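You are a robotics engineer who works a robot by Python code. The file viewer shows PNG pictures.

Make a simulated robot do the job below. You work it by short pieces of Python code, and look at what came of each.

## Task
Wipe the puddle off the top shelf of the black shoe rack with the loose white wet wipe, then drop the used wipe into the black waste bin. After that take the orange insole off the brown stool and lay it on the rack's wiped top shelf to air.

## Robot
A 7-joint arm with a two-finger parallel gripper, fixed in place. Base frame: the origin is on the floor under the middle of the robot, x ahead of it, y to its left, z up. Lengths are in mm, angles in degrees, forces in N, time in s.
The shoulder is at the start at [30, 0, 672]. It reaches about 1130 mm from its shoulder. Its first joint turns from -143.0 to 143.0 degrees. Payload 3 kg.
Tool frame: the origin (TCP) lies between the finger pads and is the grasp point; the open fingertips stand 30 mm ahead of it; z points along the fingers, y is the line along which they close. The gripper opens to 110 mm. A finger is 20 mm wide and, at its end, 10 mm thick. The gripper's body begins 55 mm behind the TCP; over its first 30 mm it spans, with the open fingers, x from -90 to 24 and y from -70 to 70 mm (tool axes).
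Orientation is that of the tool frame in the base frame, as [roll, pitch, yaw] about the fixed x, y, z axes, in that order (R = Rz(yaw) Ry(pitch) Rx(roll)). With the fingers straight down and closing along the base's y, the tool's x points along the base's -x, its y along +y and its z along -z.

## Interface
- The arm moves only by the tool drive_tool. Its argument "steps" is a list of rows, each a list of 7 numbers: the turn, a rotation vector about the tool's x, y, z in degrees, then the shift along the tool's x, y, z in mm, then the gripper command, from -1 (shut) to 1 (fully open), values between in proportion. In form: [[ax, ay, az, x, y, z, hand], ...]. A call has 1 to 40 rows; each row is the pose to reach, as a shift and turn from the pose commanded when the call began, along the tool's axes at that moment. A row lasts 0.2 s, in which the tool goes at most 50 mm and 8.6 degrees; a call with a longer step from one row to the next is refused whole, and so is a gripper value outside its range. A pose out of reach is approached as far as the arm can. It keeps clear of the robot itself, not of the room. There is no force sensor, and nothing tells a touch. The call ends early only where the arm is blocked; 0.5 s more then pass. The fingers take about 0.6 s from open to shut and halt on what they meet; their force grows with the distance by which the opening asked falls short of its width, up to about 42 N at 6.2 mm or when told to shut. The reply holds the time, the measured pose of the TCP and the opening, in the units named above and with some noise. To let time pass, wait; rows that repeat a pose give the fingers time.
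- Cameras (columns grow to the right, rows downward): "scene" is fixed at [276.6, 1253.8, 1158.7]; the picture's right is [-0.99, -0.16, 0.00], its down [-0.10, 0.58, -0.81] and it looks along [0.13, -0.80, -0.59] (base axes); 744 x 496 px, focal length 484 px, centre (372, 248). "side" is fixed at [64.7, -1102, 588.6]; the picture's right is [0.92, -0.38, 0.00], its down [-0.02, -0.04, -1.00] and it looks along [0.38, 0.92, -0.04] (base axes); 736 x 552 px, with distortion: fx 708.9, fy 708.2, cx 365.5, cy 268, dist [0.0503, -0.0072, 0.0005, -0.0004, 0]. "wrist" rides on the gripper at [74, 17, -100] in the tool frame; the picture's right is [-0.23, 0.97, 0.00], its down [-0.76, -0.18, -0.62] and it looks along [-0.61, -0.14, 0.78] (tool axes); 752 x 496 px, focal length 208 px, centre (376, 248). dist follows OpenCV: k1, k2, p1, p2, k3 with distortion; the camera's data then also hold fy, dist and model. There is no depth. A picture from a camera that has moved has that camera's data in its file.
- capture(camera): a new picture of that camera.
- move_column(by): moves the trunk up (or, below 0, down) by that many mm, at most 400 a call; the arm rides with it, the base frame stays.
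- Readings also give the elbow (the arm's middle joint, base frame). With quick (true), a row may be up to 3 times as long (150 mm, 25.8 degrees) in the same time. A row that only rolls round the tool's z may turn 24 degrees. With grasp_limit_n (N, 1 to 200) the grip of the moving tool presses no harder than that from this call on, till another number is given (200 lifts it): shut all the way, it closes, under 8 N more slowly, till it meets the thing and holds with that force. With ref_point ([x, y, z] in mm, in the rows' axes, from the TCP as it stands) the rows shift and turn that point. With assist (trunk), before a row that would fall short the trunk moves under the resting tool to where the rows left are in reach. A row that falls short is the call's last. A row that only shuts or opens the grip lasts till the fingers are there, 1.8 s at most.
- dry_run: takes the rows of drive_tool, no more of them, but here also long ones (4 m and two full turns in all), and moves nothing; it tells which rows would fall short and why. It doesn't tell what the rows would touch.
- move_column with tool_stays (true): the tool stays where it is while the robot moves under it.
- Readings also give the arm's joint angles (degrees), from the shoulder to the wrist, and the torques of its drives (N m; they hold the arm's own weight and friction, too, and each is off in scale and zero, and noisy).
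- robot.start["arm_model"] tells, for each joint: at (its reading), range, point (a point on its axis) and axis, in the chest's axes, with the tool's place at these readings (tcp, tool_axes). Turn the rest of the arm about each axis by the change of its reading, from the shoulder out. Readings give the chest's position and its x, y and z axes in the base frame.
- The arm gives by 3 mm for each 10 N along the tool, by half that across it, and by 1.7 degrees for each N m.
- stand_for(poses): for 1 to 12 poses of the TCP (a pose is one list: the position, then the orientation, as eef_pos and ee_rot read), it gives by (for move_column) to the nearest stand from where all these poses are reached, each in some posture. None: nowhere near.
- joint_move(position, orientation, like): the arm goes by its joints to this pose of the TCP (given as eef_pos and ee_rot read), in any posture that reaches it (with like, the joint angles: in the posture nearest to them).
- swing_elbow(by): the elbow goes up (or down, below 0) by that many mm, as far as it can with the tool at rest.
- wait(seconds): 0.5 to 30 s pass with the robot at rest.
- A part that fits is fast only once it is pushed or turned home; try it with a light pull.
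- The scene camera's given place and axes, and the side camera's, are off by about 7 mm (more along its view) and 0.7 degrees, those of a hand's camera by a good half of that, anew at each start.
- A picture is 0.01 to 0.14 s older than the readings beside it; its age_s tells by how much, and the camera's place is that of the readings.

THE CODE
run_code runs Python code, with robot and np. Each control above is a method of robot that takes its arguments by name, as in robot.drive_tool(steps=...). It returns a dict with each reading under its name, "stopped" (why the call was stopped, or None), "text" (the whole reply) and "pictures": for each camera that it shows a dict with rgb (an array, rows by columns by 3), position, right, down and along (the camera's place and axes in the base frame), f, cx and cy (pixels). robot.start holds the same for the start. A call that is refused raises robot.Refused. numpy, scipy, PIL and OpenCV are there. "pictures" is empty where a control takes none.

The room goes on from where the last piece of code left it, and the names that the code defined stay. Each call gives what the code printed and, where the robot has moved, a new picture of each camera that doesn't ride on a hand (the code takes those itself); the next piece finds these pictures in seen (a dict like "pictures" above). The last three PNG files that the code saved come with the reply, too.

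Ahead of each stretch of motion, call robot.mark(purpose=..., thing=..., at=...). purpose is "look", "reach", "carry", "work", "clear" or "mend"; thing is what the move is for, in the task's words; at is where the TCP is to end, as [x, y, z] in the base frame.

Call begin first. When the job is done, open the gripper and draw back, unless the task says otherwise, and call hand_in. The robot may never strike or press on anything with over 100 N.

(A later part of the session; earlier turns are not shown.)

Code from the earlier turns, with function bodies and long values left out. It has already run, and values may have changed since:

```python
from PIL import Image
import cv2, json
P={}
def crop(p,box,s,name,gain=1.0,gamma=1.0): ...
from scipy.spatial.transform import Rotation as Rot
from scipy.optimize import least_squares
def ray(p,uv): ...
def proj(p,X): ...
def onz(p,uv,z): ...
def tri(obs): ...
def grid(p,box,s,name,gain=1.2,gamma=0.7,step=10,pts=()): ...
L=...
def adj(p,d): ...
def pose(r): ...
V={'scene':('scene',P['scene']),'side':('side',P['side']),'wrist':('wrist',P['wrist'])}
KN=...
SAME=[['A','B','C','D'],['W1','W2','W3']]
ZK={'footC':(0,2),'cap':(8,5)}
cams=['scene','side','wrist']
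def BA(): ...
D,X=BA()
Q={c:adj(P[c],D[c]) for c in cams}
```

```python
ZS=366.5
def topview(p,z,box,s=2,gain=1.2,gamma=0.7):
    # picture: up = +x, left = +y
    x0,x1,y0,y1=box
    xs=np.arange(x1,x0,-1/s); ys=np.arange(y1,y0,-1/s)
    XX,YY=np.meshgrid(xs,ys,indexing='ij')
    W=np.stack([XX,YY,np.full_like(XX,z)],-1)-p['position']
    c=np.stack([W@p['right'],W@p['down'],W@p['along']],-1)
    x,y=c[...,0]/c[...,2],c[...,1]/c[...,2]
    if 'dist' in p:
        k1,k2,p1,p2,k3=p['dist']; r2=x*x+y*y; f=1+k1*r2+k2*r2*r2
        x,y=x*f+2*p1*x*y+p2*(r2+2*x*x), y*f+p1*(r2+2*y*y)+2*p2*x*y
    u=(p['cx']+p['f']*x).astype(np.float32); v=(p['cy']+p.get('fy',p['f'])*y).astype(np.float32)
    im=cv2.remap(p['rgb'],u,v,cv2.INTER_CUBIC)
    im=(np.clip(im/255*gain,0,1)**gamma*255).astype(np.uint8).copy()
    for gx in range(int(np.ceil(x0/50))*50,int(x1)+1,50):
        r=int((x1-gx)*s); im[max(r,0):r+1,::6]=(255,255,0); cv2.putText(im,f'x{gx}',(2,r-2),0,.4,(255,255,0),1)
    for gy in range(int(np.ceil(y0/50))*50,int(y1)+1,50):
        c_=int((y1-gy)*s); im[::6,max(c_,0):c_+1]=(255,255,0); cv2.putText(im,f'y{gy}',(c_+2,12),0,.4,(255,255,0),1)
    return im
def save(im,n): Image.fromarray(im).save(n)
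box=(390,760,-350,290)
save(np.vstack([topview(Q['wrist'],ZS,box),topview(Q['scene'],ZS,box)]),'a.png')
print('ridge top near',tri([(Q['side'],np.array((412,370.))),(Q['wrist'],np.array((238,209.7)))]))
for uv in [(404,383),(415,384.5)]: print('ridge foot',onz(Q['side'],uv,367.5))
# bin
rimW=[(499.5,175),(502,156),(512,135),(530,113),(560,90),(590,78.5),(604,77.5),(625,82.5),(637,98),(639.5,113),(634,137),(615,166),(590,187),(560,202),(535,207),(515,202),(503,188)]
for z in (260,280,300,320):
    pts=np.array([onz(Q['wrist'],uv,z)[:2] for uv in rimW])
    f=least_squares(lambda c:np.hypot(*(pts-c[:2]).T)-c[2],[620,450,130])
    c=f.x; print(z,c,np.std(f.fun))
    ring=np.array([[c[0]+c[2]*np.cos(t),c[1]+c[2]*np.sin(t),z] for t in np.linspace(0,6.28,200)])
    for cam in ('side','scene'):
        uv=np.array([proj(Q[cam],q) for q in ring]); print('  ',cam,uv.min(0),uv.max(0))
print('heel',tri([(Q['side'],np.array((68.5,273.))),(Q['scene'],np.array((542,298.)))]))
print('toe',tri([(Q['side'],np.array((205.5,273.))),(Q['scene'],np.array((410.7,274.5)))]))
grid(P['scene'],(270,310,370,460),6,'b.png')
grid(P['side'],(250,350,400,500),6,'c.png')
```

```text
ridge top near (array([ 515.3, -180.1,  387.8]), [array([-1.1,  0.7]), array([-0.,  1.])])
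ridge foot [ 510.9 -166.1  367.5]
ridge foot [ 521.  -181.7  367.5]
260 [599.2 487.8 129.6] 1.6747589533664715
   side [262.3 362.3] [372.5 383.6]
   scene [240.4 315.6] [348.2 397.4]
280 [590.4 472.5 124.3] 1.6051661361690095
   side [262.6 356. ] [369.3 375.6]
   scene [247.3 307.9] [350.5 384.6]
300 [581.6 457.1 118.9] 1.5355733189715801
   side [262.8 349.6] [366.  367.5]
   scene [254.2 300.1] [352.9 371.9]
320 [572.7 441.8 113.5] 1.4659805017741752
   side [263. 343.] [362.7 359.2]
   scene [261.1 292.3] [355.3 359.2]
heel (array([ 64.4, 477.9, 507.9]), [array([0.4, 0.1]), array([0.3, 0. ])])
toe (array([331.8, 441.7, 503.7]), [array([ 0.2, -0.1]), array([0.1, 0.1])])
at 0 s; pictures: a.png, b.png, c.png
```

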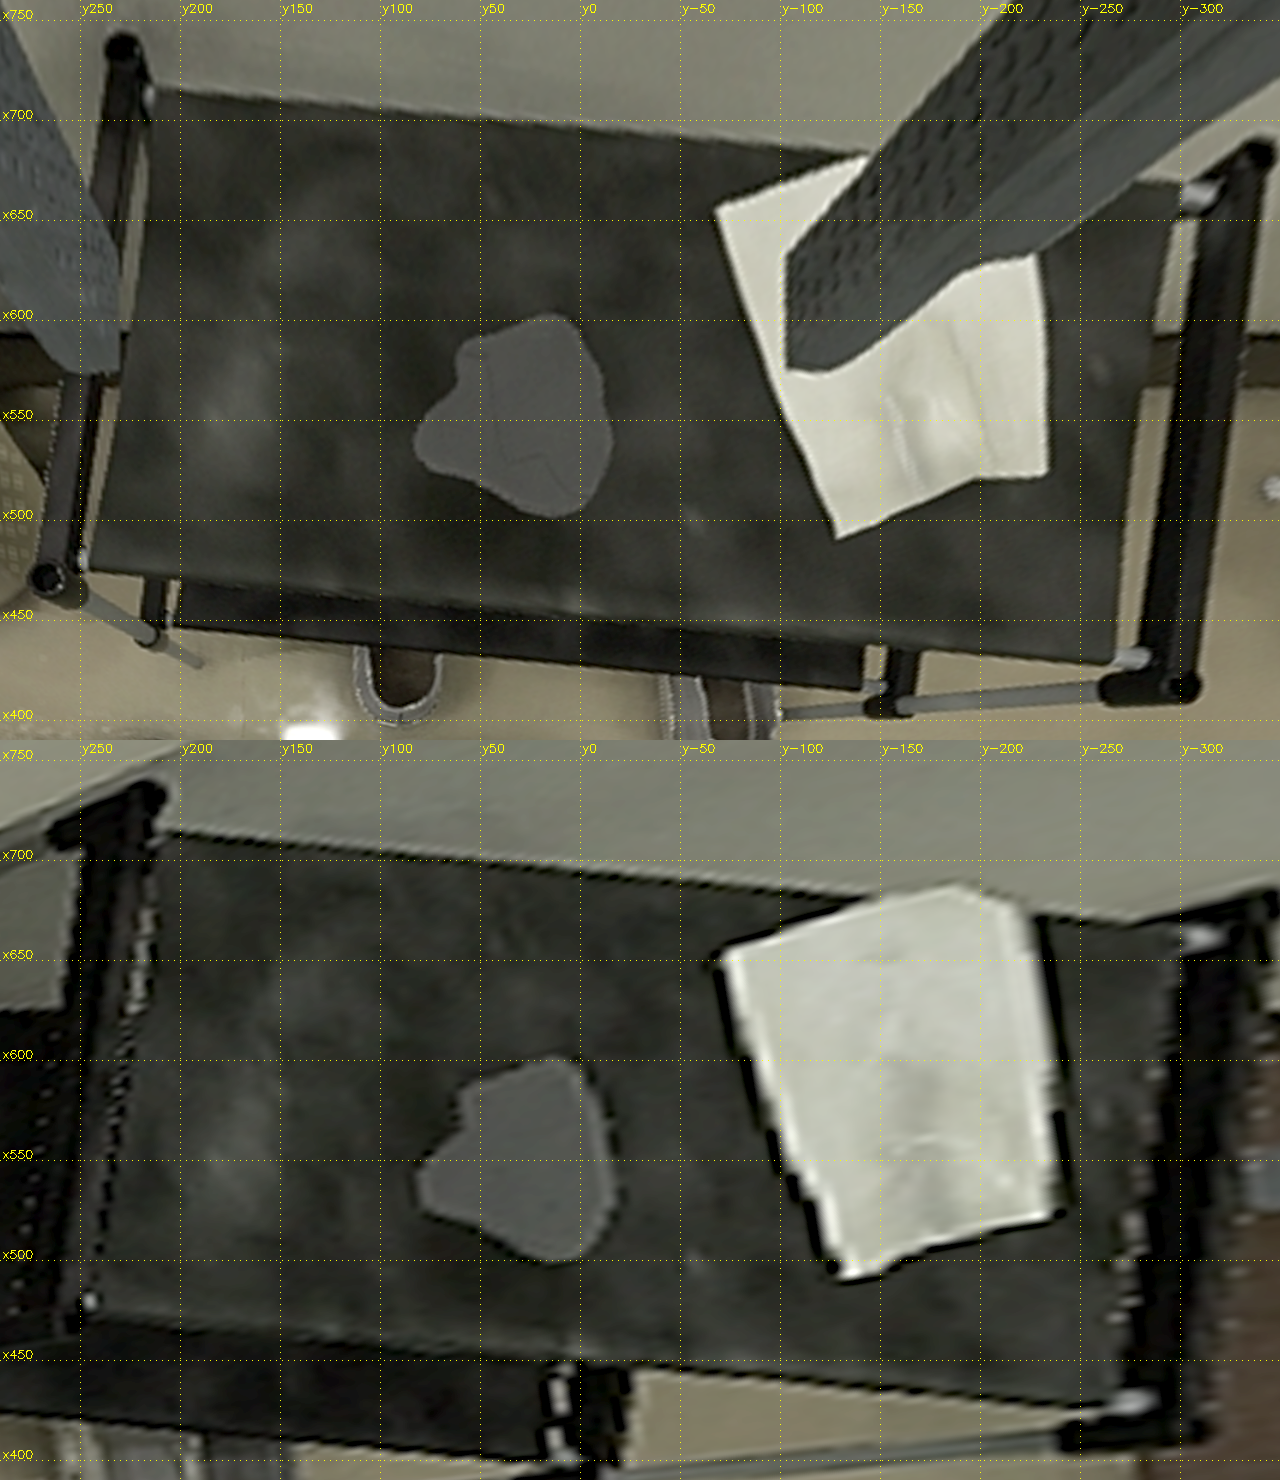

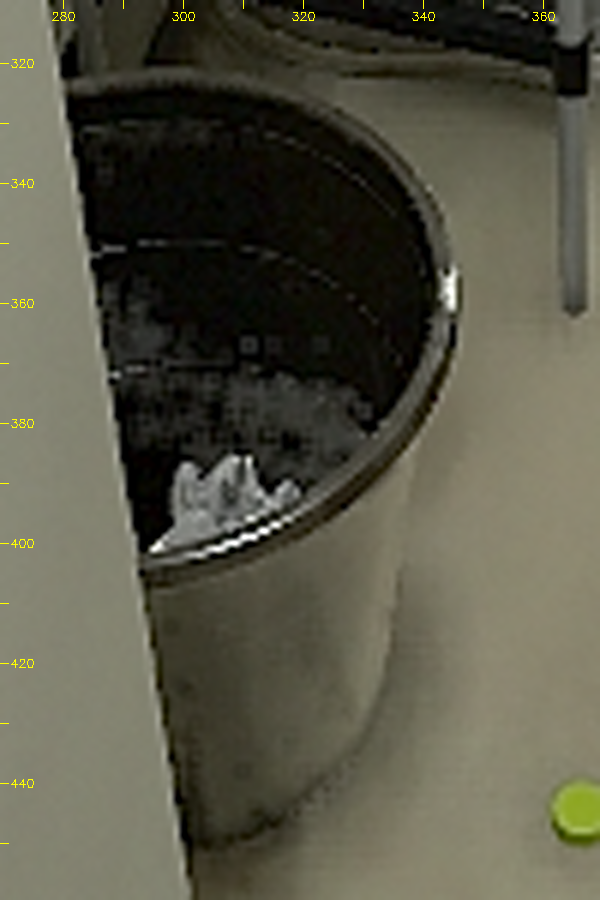

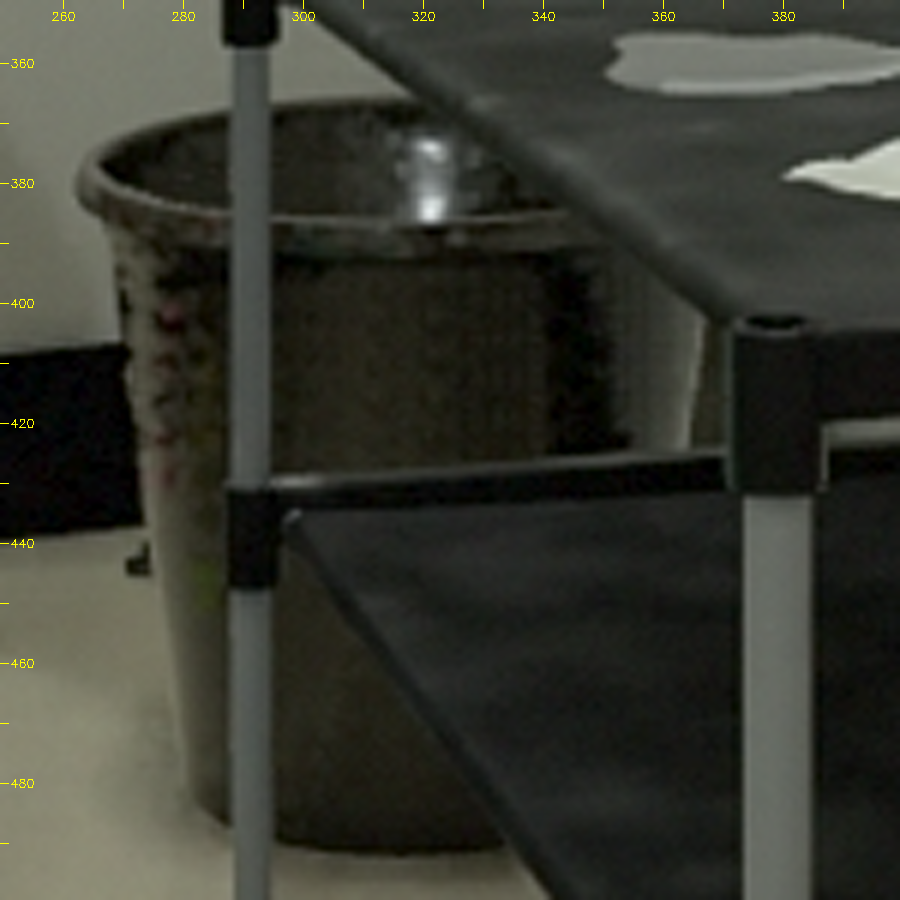

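```python
from scipy.interpolate import CubicSpline, PchipInterpolator
RD=Rot.from_euler('xyz',[180,0,180],degrees=True).as_matrix()
def Ryaw(a): return Rot.from_euler('z',a,degrees=True).as_matrix()@RD
def eul(R): return Rot.from_matrix(R).as_euler('xyz',degrees=True).tolist()
cmd={'p':np.array([458.6,100.8,646.5]),'R':RD.copy(),'w':110.}
def rows_of(seq):
    out=[]
    for p,R,w in seq:
        rv=np.degrees(Rot.from_matrix(cmd['R'].T@R).as_rotvec()); s=cmd['R'].T@(np.array(p)-cmd['p'])
        out.append([*map(float,rv),*map(float,s),float(np.clip(w/55-1,-1,1))])
    return out
def show(r):
    print({k:r[k] for k in ('time_s','eef_pos','ee_rot','opening','joint angles','joint torques','stopped')})
def go(seq,**kw):
    r=robot.drive_tool(steps=rows_of(seq),**kw)
    p,R,w=seq[-1]; cmd.update(p=np.array(p,float),R=R,w=w)
    show(r); print('err',np.array(r['eef_pos'])-cmd['p']); 
    if r['stopped']: print(r['text'])
    return r
def yaw_of(R): 
    M=R@RD.T; return np.degrees(np.arctan2(M[1,0],M[0,0]))
def path(wps,vmax=42,rmax=7.5,ease=(2,2)):
    """wps: list of (x,y,z,yaw,w); smooth curve from the commanded pose, eased at both ends"""
    W=np.array([[*cmd['p'],yaw_of(cmd['R']),cmd['w']]]+[list(w) for w in wps],float)
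    def cost(a): return np.maximum(np.linalg.norm(np.diff(a[:,:3],axis=0),axis=1)/vmax,np.abs(np.diff(a[:,3]))/rmax)+1e-6
    t=np.r_[0,np.cumsum(cost(W))]
    F=PchipInterpolator(t,W)(np.linspace(0,t[-1],2000))
    s=np.r_[0,np.cumsum(cost(F))]
    n=int(np.ceil(s[-1]+(ease[0]+ease[1])/2))
    while True:
        v=np.array([min(1,(i+1)/(ease[0]+1),(n-i)/(ease[1]+1)) for i in range(n)])
        if v.sum()>=s[-1]: break
        n+=1
    ss=np.cumsum(v)/v.sum()*s[-1]
    G=np.array([np.interp(ss,s,F[:,j]) for j in range(5)]).T
    return [(g[:3],Ryaw(g[3]),g[4]) for g in G]
poses=[[545,-175,396,*eul(Ryaw(11))],[552,120,396,*eul(Ryaw(11))],[606,499,350,*eul(Ryaw(20))],[195,460,532,*eul(Ryaw(-8))],[195,460,620,*eul(Ryaw(-8))],[570,0,397,*eul(Ryaw(-95))]]
print(robot.stand_for(poses=poses)['text'])
for q in poses:
    R=Rot.from_euler('xyz',q[3:],degrees=True).as_matrix()
    print(q[:3],robot.dry_run(steps=rows_of([(q[:3],R,110)]))['text'])
# walls: floor line and skirting top
for uv in [(685,19),(660,75),(640,116),(150,250),(216,238),(470,188)]: print('floor',uv,onz(Q['wrist'],uv,0))
print('corner',tri([(Q['wrist'],np.array((651,158.))),(Q['side'],np.array((322,402.)))]))
save(topview(Q['scene'],505,(20,380,290,620),s=3),'a.png')
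```

```text
by: None
[545, -175, 396] every row is in reach
[552, 120, 396] every row is in reach
[606, 499, 350] would fall short: row 1 (row 1: joint 2 at its end (1 is at the shoulder); short by 26.0 mm and 1.0 degrees; no clear posture reaches the last pose from here; it does with the tool turned by [14.0, -6.0, 0.0] degrees about the base axes; with assist the robot looks for a place from which the rows are in reach)
[195, 460, 532] every row is in reach
[195, 460, 620] every row is in reach
[570, 0, 397] every row is in reach
floor (685, 19) [442.7 875.1   0. ]
floor (660, 75) [550.9 879.2   0. ]
floor (640, 116) [648.6 877.9   0. ]
floor (150, 250) [  742.6 -1028.7     0. ]
floor (216, 238) [ 752.4 -686.5    0. ]
floor (470, 188) [767.5 388.1   0. ]
corner (array([744.4, 874.2,  91.2]), [array([ 0.4, -0.6]), array([ 0.5, -0.1])])
at 0 s; pictures: scene, side, a.png
```

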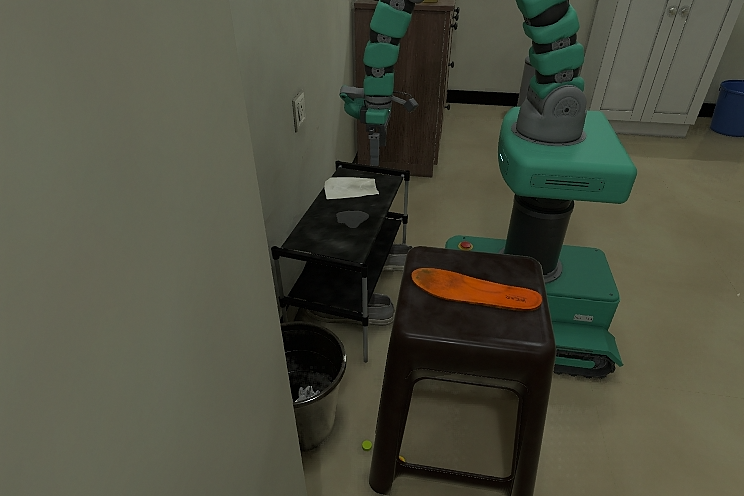

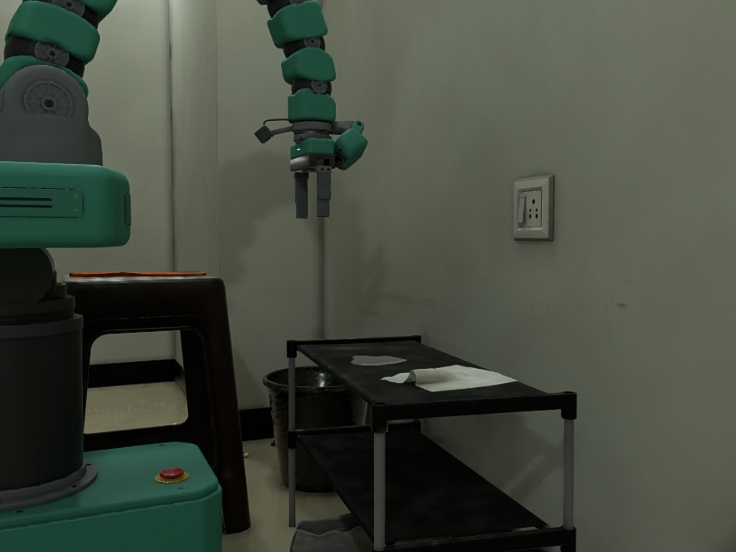

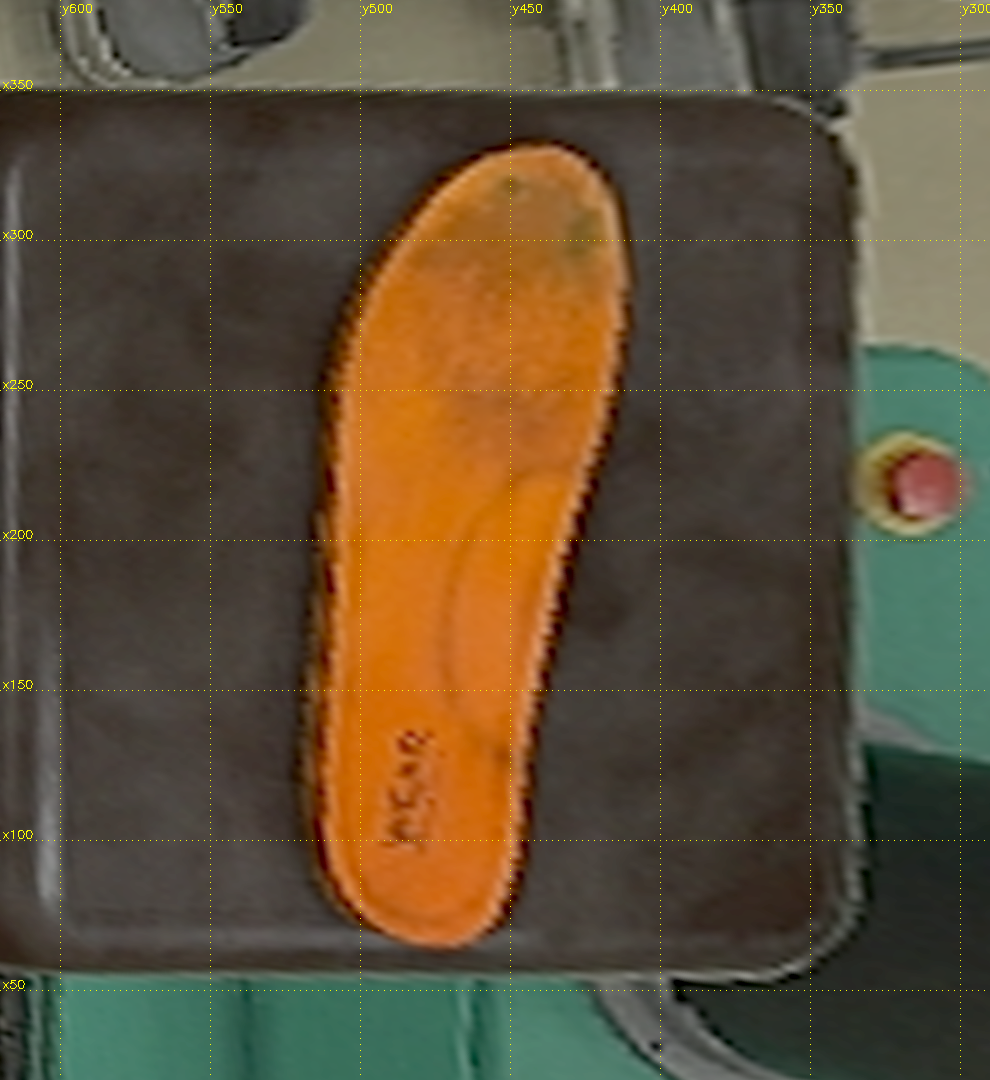

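```python
robot.mark(purpose='reach',thing='white wet wipe',at=[545,-172,398])
seq=path([(520,-100,540,8,85),(545,-172,445,11,70)])
print(len(seq))
r=go(seq)
def snap(tag):
    out={}
    for c in cams:
        out[c]=robot.capture(camera=c)['pictures'][c]
    PIC[tag]=out
    return {c:adj(out[c],D[c]) for c in cams}
PIC={}
S=snap('w1'); RR={'w1':r}
grid(S['wrist'],(150,60,600,360),3,'a.png',gain=1,gamma=1,step=20)
grid(S['side'],(340,250,560,410),6,'b.png')
grid(S['scene'],(300,110,420,240),8,'c.png')
```

```text
11
{'time_s': 3.5, 'eef_pos': [544.6, -171.5, 447.7], 'ee_rot': [179.9, 0.1, -168.9], 'opening': 69.8, 'joint angles': [14.5, 20.9, 4.6, 23.4, -10.2, 7.9, -24.5], 'joint torques': [0.0, -18.99, 0.42, -1.92, 0.18, -0.08, 0.25], 'stopped': None}
err [-0.4  0.5  2.7]
at 4 s; pictures: scene, side, a.png, b.png, c.png
```

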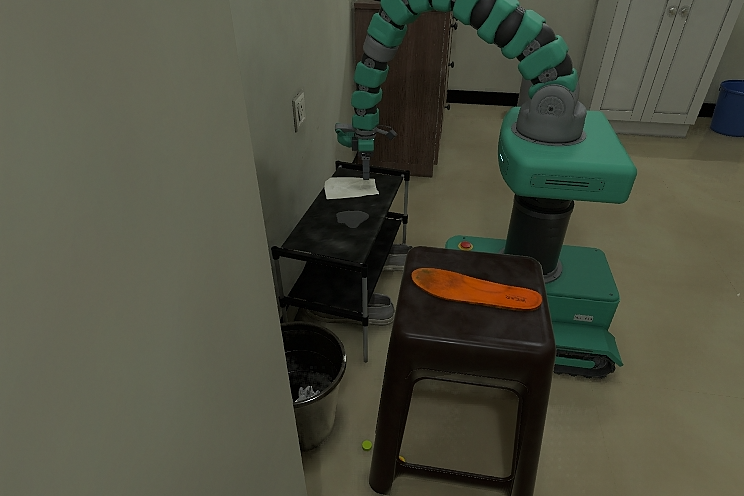

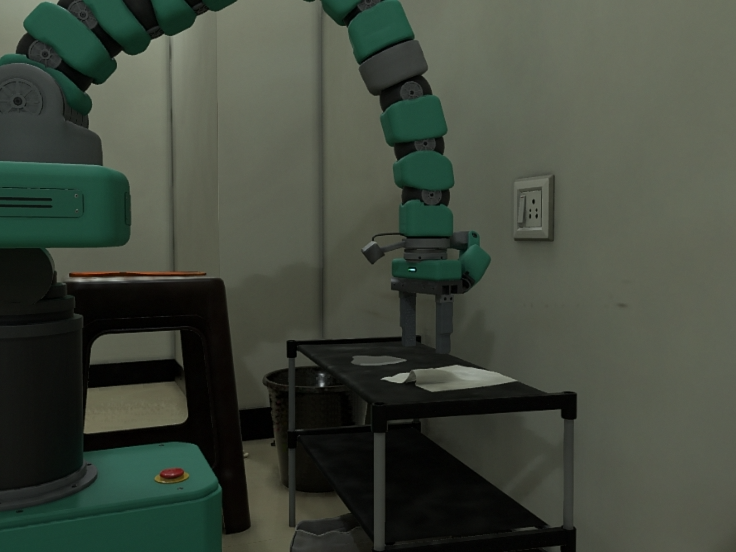

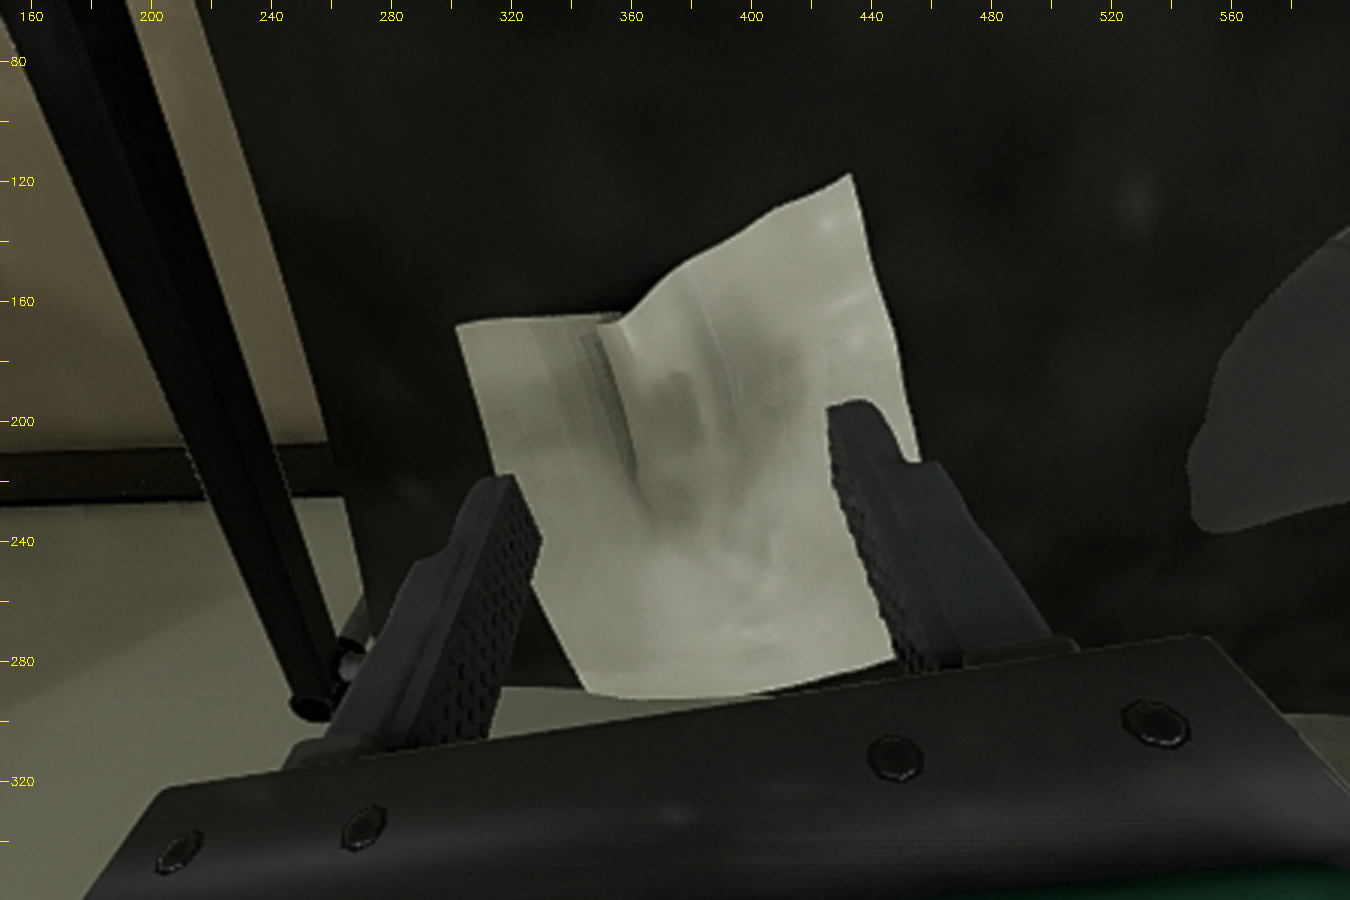

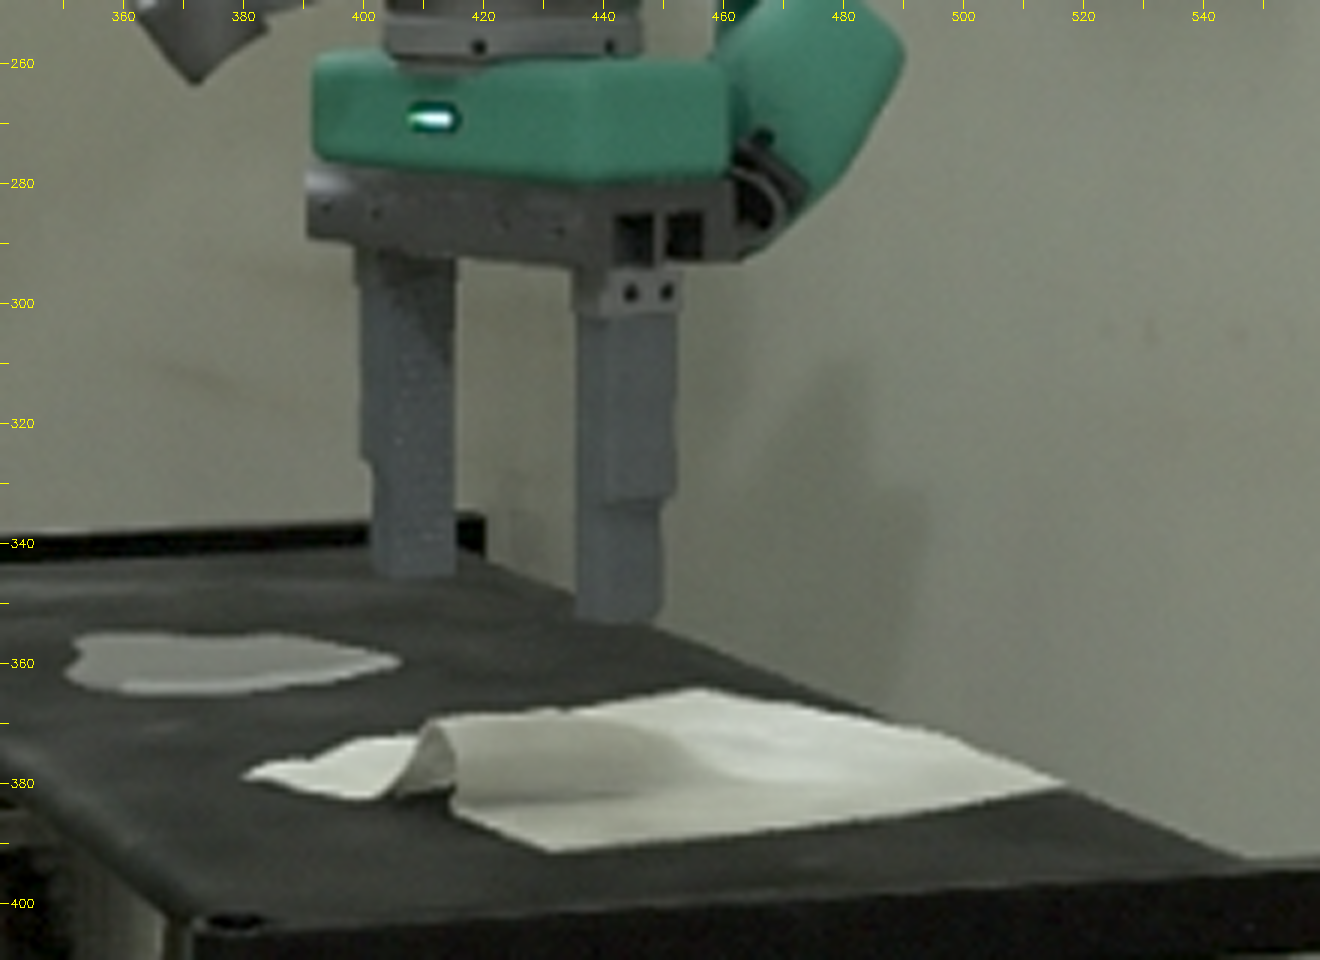

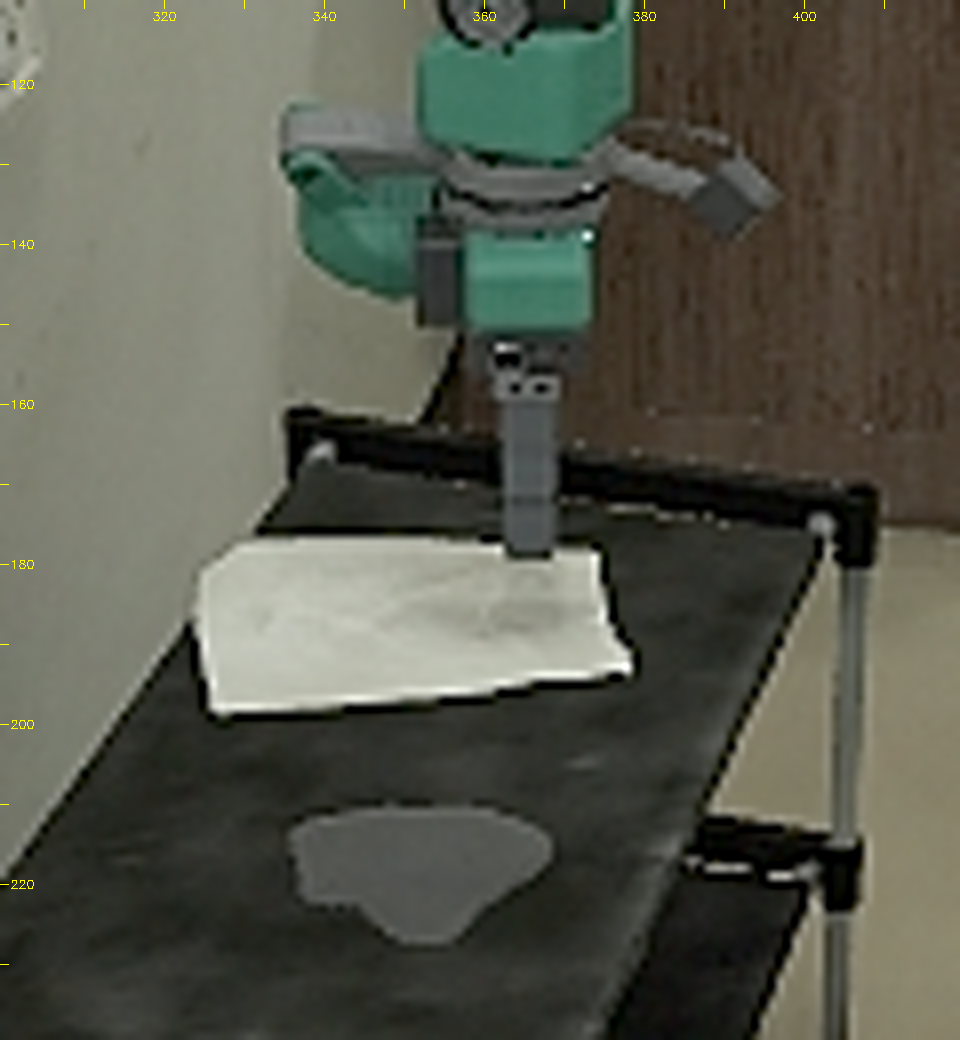

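```python
r=robot.capture(camera='wrist'); print(r['text']); print(r['pictures']['wrist']['position'],PIC['w1']['wrist']['position'])
V['w1']=('wrist',PIC['w1']['wrist'])
L['W1']['w1']=(433,117.3); L['W2']['w1']=(301.3,168.3); L['B']['w1']=(253,296)
p,R=pose(RR['w1'])
print(proj(S['side'],p+R@[0,40,30]),proj(S['side'],p+R@[0,-40,30]),proj(S['scene'],p+R@[0,43,30]))
KN+=[('side',p+R@[0,40,30],(408.3,345.2),.7),('side',p+R@[0,-40,30],(442.7,352.7),.7),('scene',p+R@[0,43,30],(365.6,179),.7)]
D,X=BA()
Q={c:adj(P[c],D[c]) for c in cams}; S={c:adj(PIC['w1'][c],D[c]) for c in cams}
print('ridge',tri([(Q['side'],np.array((412,370.))),(S['wrist'],np.array((354,167.5)))]))
print('ridge2',tri([(Q['side'],np.array((440,369.5))),(S['wrist'],np.array((369,215.)))]))
save(np.hstack([topview(S['wrist'],368,(470,700,-260,-50),3,1.3,1),topview(S['wrist'],385,(470,700,-260,-50),3,1.3,1)]),'a.png')
```

```text
taken
[ 469.  -168.3  547.3] [ 469.  -168.3  547.3]
[409.8 344.4] [443.8 351.7] [364.6 179. ]
cost 13.710969151326095 105
scene [0.51, -1.96, 5.43, 0.04, -0.36, 0.01]
side [-0.62, 3.27, 4.83, -0.35, -0.12, -0.06]
wrist [1.03, -2.84, 4.21, -0.43, 0.22, -0.23]
A [ 417.4 -291.3  374.8] [0.9 1.4 0.8] [[0.3, -0.3], [-0.1, 0.2], [0.1, 0.2]]
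B [ 678.1 -329.   375. ] [1.  0.9 0.8] [[-0.4, -0.2], [-0.0, 0.3], [-0.7, 0.8], [0.4, -0.4]]
C [468.5 263.2 374.4] [1.  1.2 0.9] [[0.7, -0.2], [0.1, -0.2], [0.2, 0.3]]
D [728.3 226.1 374.6] [1.5 1.4 0.9] [[0.2, -0.0], [-0.1, 0.1], [0.1, 0.3]]
W1 [ 492.  -127.1  368.6] [0.6 0.6 0.8] [[0.1, 0.4], [0.3, -0.2], [0.0, 0.2], [0.0, -0.2]]
W2 [ 524.5 -230.   368.6] [0.6 0.7 0.8] [[0.0, 0.6], [-0.0, -0.3], [0.3, 0.3], [-0.2, -0.1]]
W3 [656.  -67.2 368.7] [1.1 1.3 0.9] [[-0.4, 0.1], [-0.2, 0.1], [-0.2, 0.1]]
cap [416.5 545.3   7.6] [2.1 2.3 2.5] [[-0.4, -0.1], [-0.1, -0.3]]
footC [469.5 261.   -1. ] [1.7 1.9 1.5] [[0.1, -0.3], [0.2, -0.1], [0.1, -0.1]]
side [-0.2  0.1]
side [-0.2  0.2]
scene [-0.  -0.3]
wrist [ 0.3 -1. ]
wrist [ 0.  -1.4]
wrist [-0.1  0.1]
wrist [-0.5  1.1]
side [ 0.4 -0.1]
side [-0.1 -0.2]
scene [-0.3  0.2]
ridge (array([ 517.6, -184. ,  390.5]), [array([ 0.4, -0.2]), array([ 0.3, -0.9])])
ridge2 (array([ 563.6, -176.9,  385.1]), [array([-1.8,  0.9]), array([-1. ,  3.3])])
at 4 s; pictures: a.png
```

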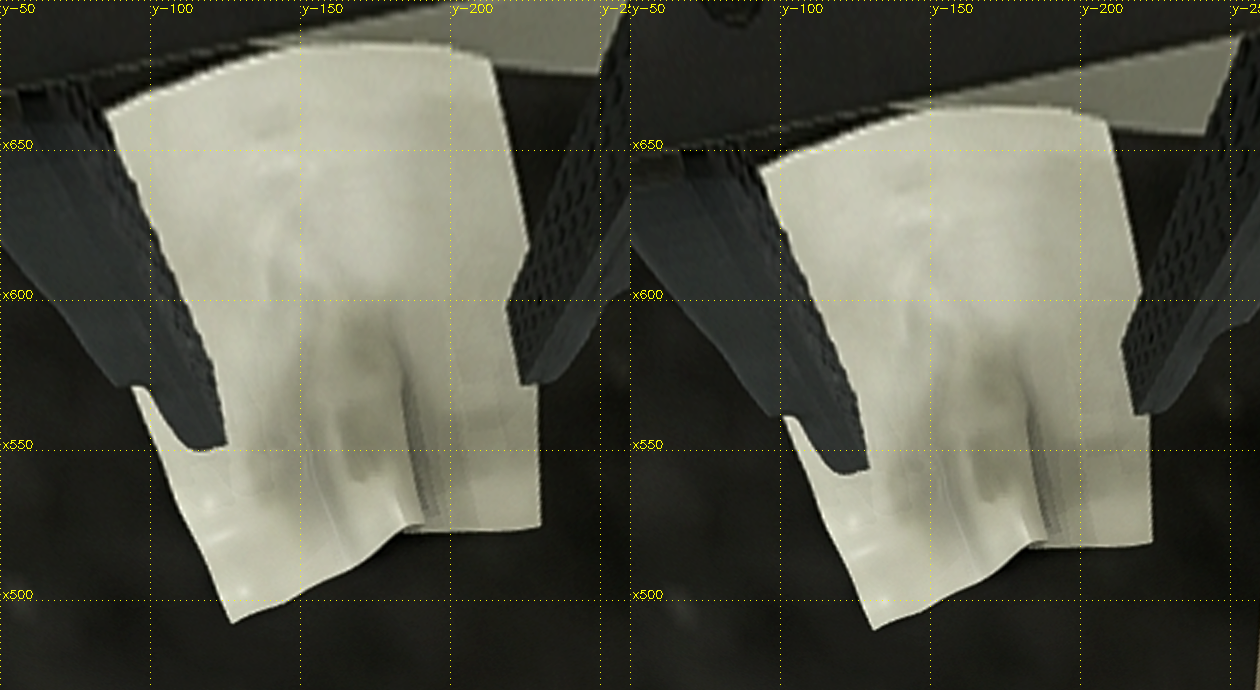

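```python
robot.mark(purpose='reach',thing='white wet wipe',at=[553,-174,400])
seq=path([(552,-174,420,11,60),(553,-174,397.5,11,56)],vmax=18,ease=(1,2))
print(len(seq))
r=go(seq)
S=snap('w2'); RR['w2']=r
grid(S['side'],(370,310,530,400),8,'b.png')
grid(S['wrist'],(150,60,600,360),3,'a.png',gain=1,gamma=1,step=20)
```

```text
5
{'time_s': 5.1, 'eef_pos': [552.0, -173.5, 399.9], 'ee_rot': [179.8, -0.1, -168.8], 'opening': 53.7, 'joint angles': [13.1, 23.4, 5.5, 21.7, -9.6, 7.7, -25.6], 'joint torques': [0.16, -19.94, 0.2, -2.28, 0.16, 0.03, 0.29], 'stopped': None}
err [-1.   0.5  2.4]
at 5 s; pictures: scene, side, b.png, a.png
```

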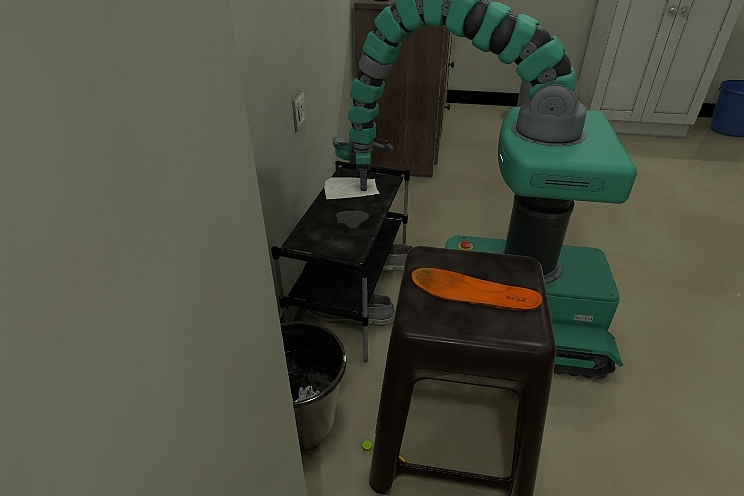

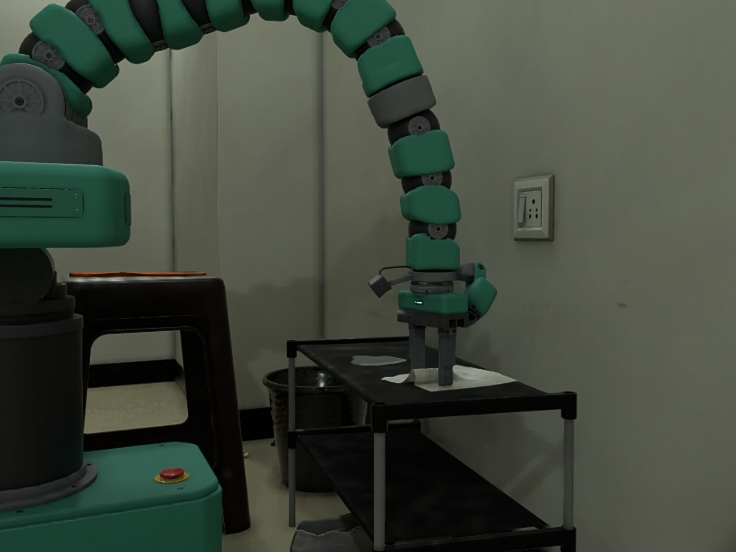

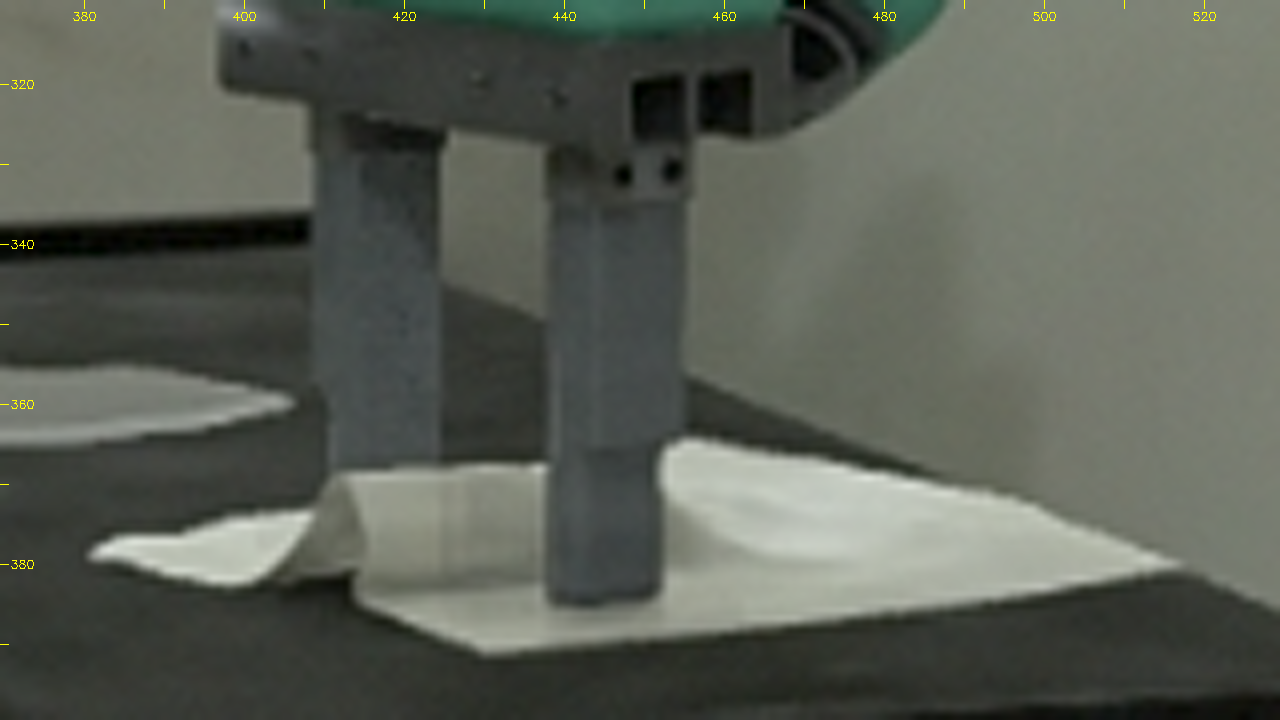

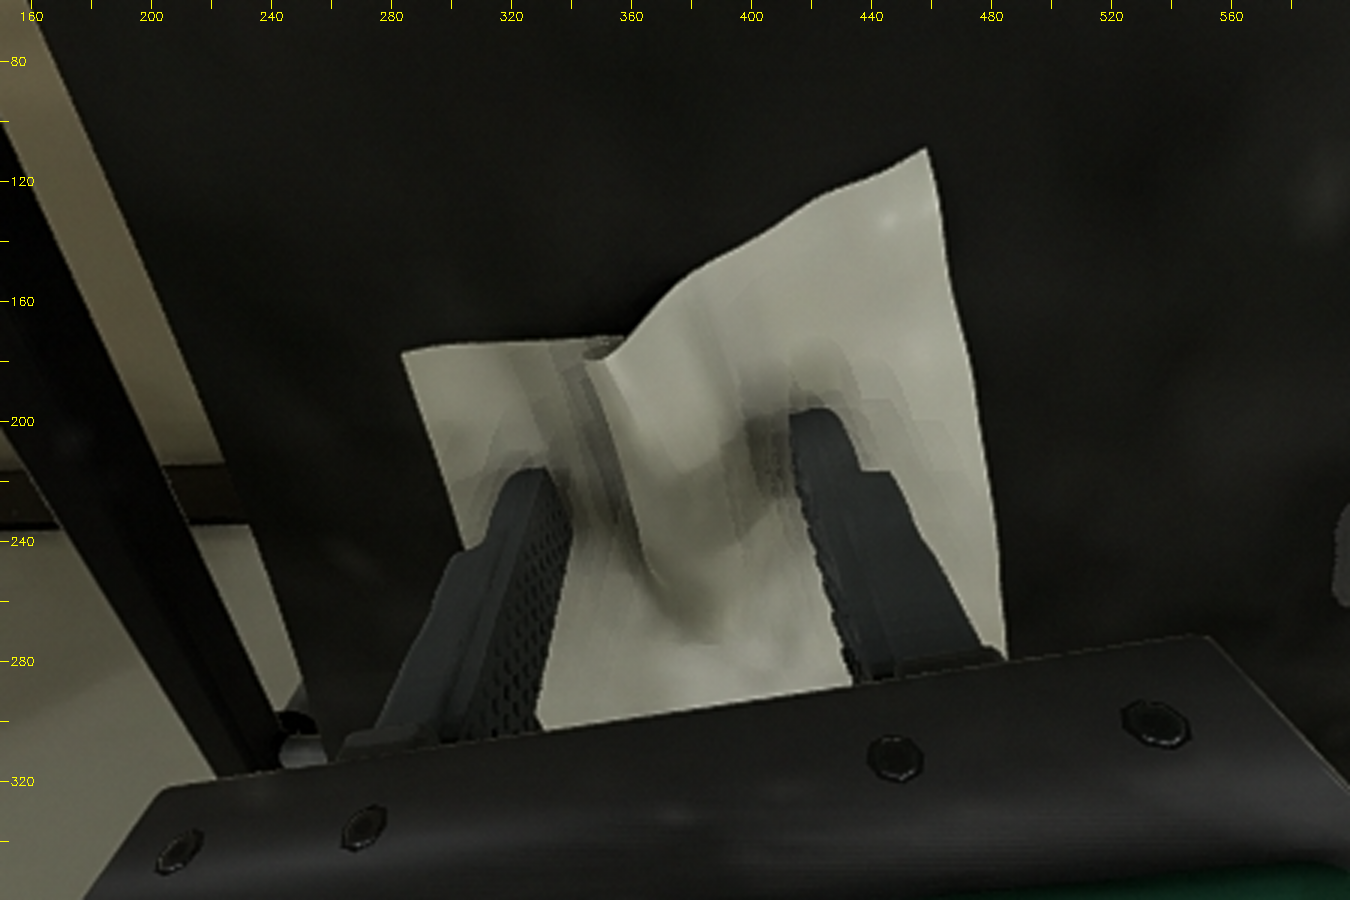

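```python
r=go([(cmd['p'],cmd['R'],0)])
S=snap('w3'); RR['w3']=r
grid(S['side'],(370,310,530,400),8,'b.png')
grid(S['wrist'],(150,60,600,360),3,'a.png',gain=1,gamma=1,step=20)
save(topview(S['scene'],367,box),'c.png')
```

```text
{'time_s': 6.7, 'eef_pos': [552.1, -174.0, 400.1], 'ee_rot': [179.9, 0.1, -168.9], 'opening': 1.9, 'joint angles': [13.1, 23.3, 5.6, 21.8, -9.6, 7.6, -25.8], 'joint torques': [-0.61, -20.13, 0.09, -2.53, 0.2, -0.1, 0.26], 'stopped': None}
err [-0.9  0.   2.6]
at 7 s; pictures: scene, side, b.png, a.png, c.png
```

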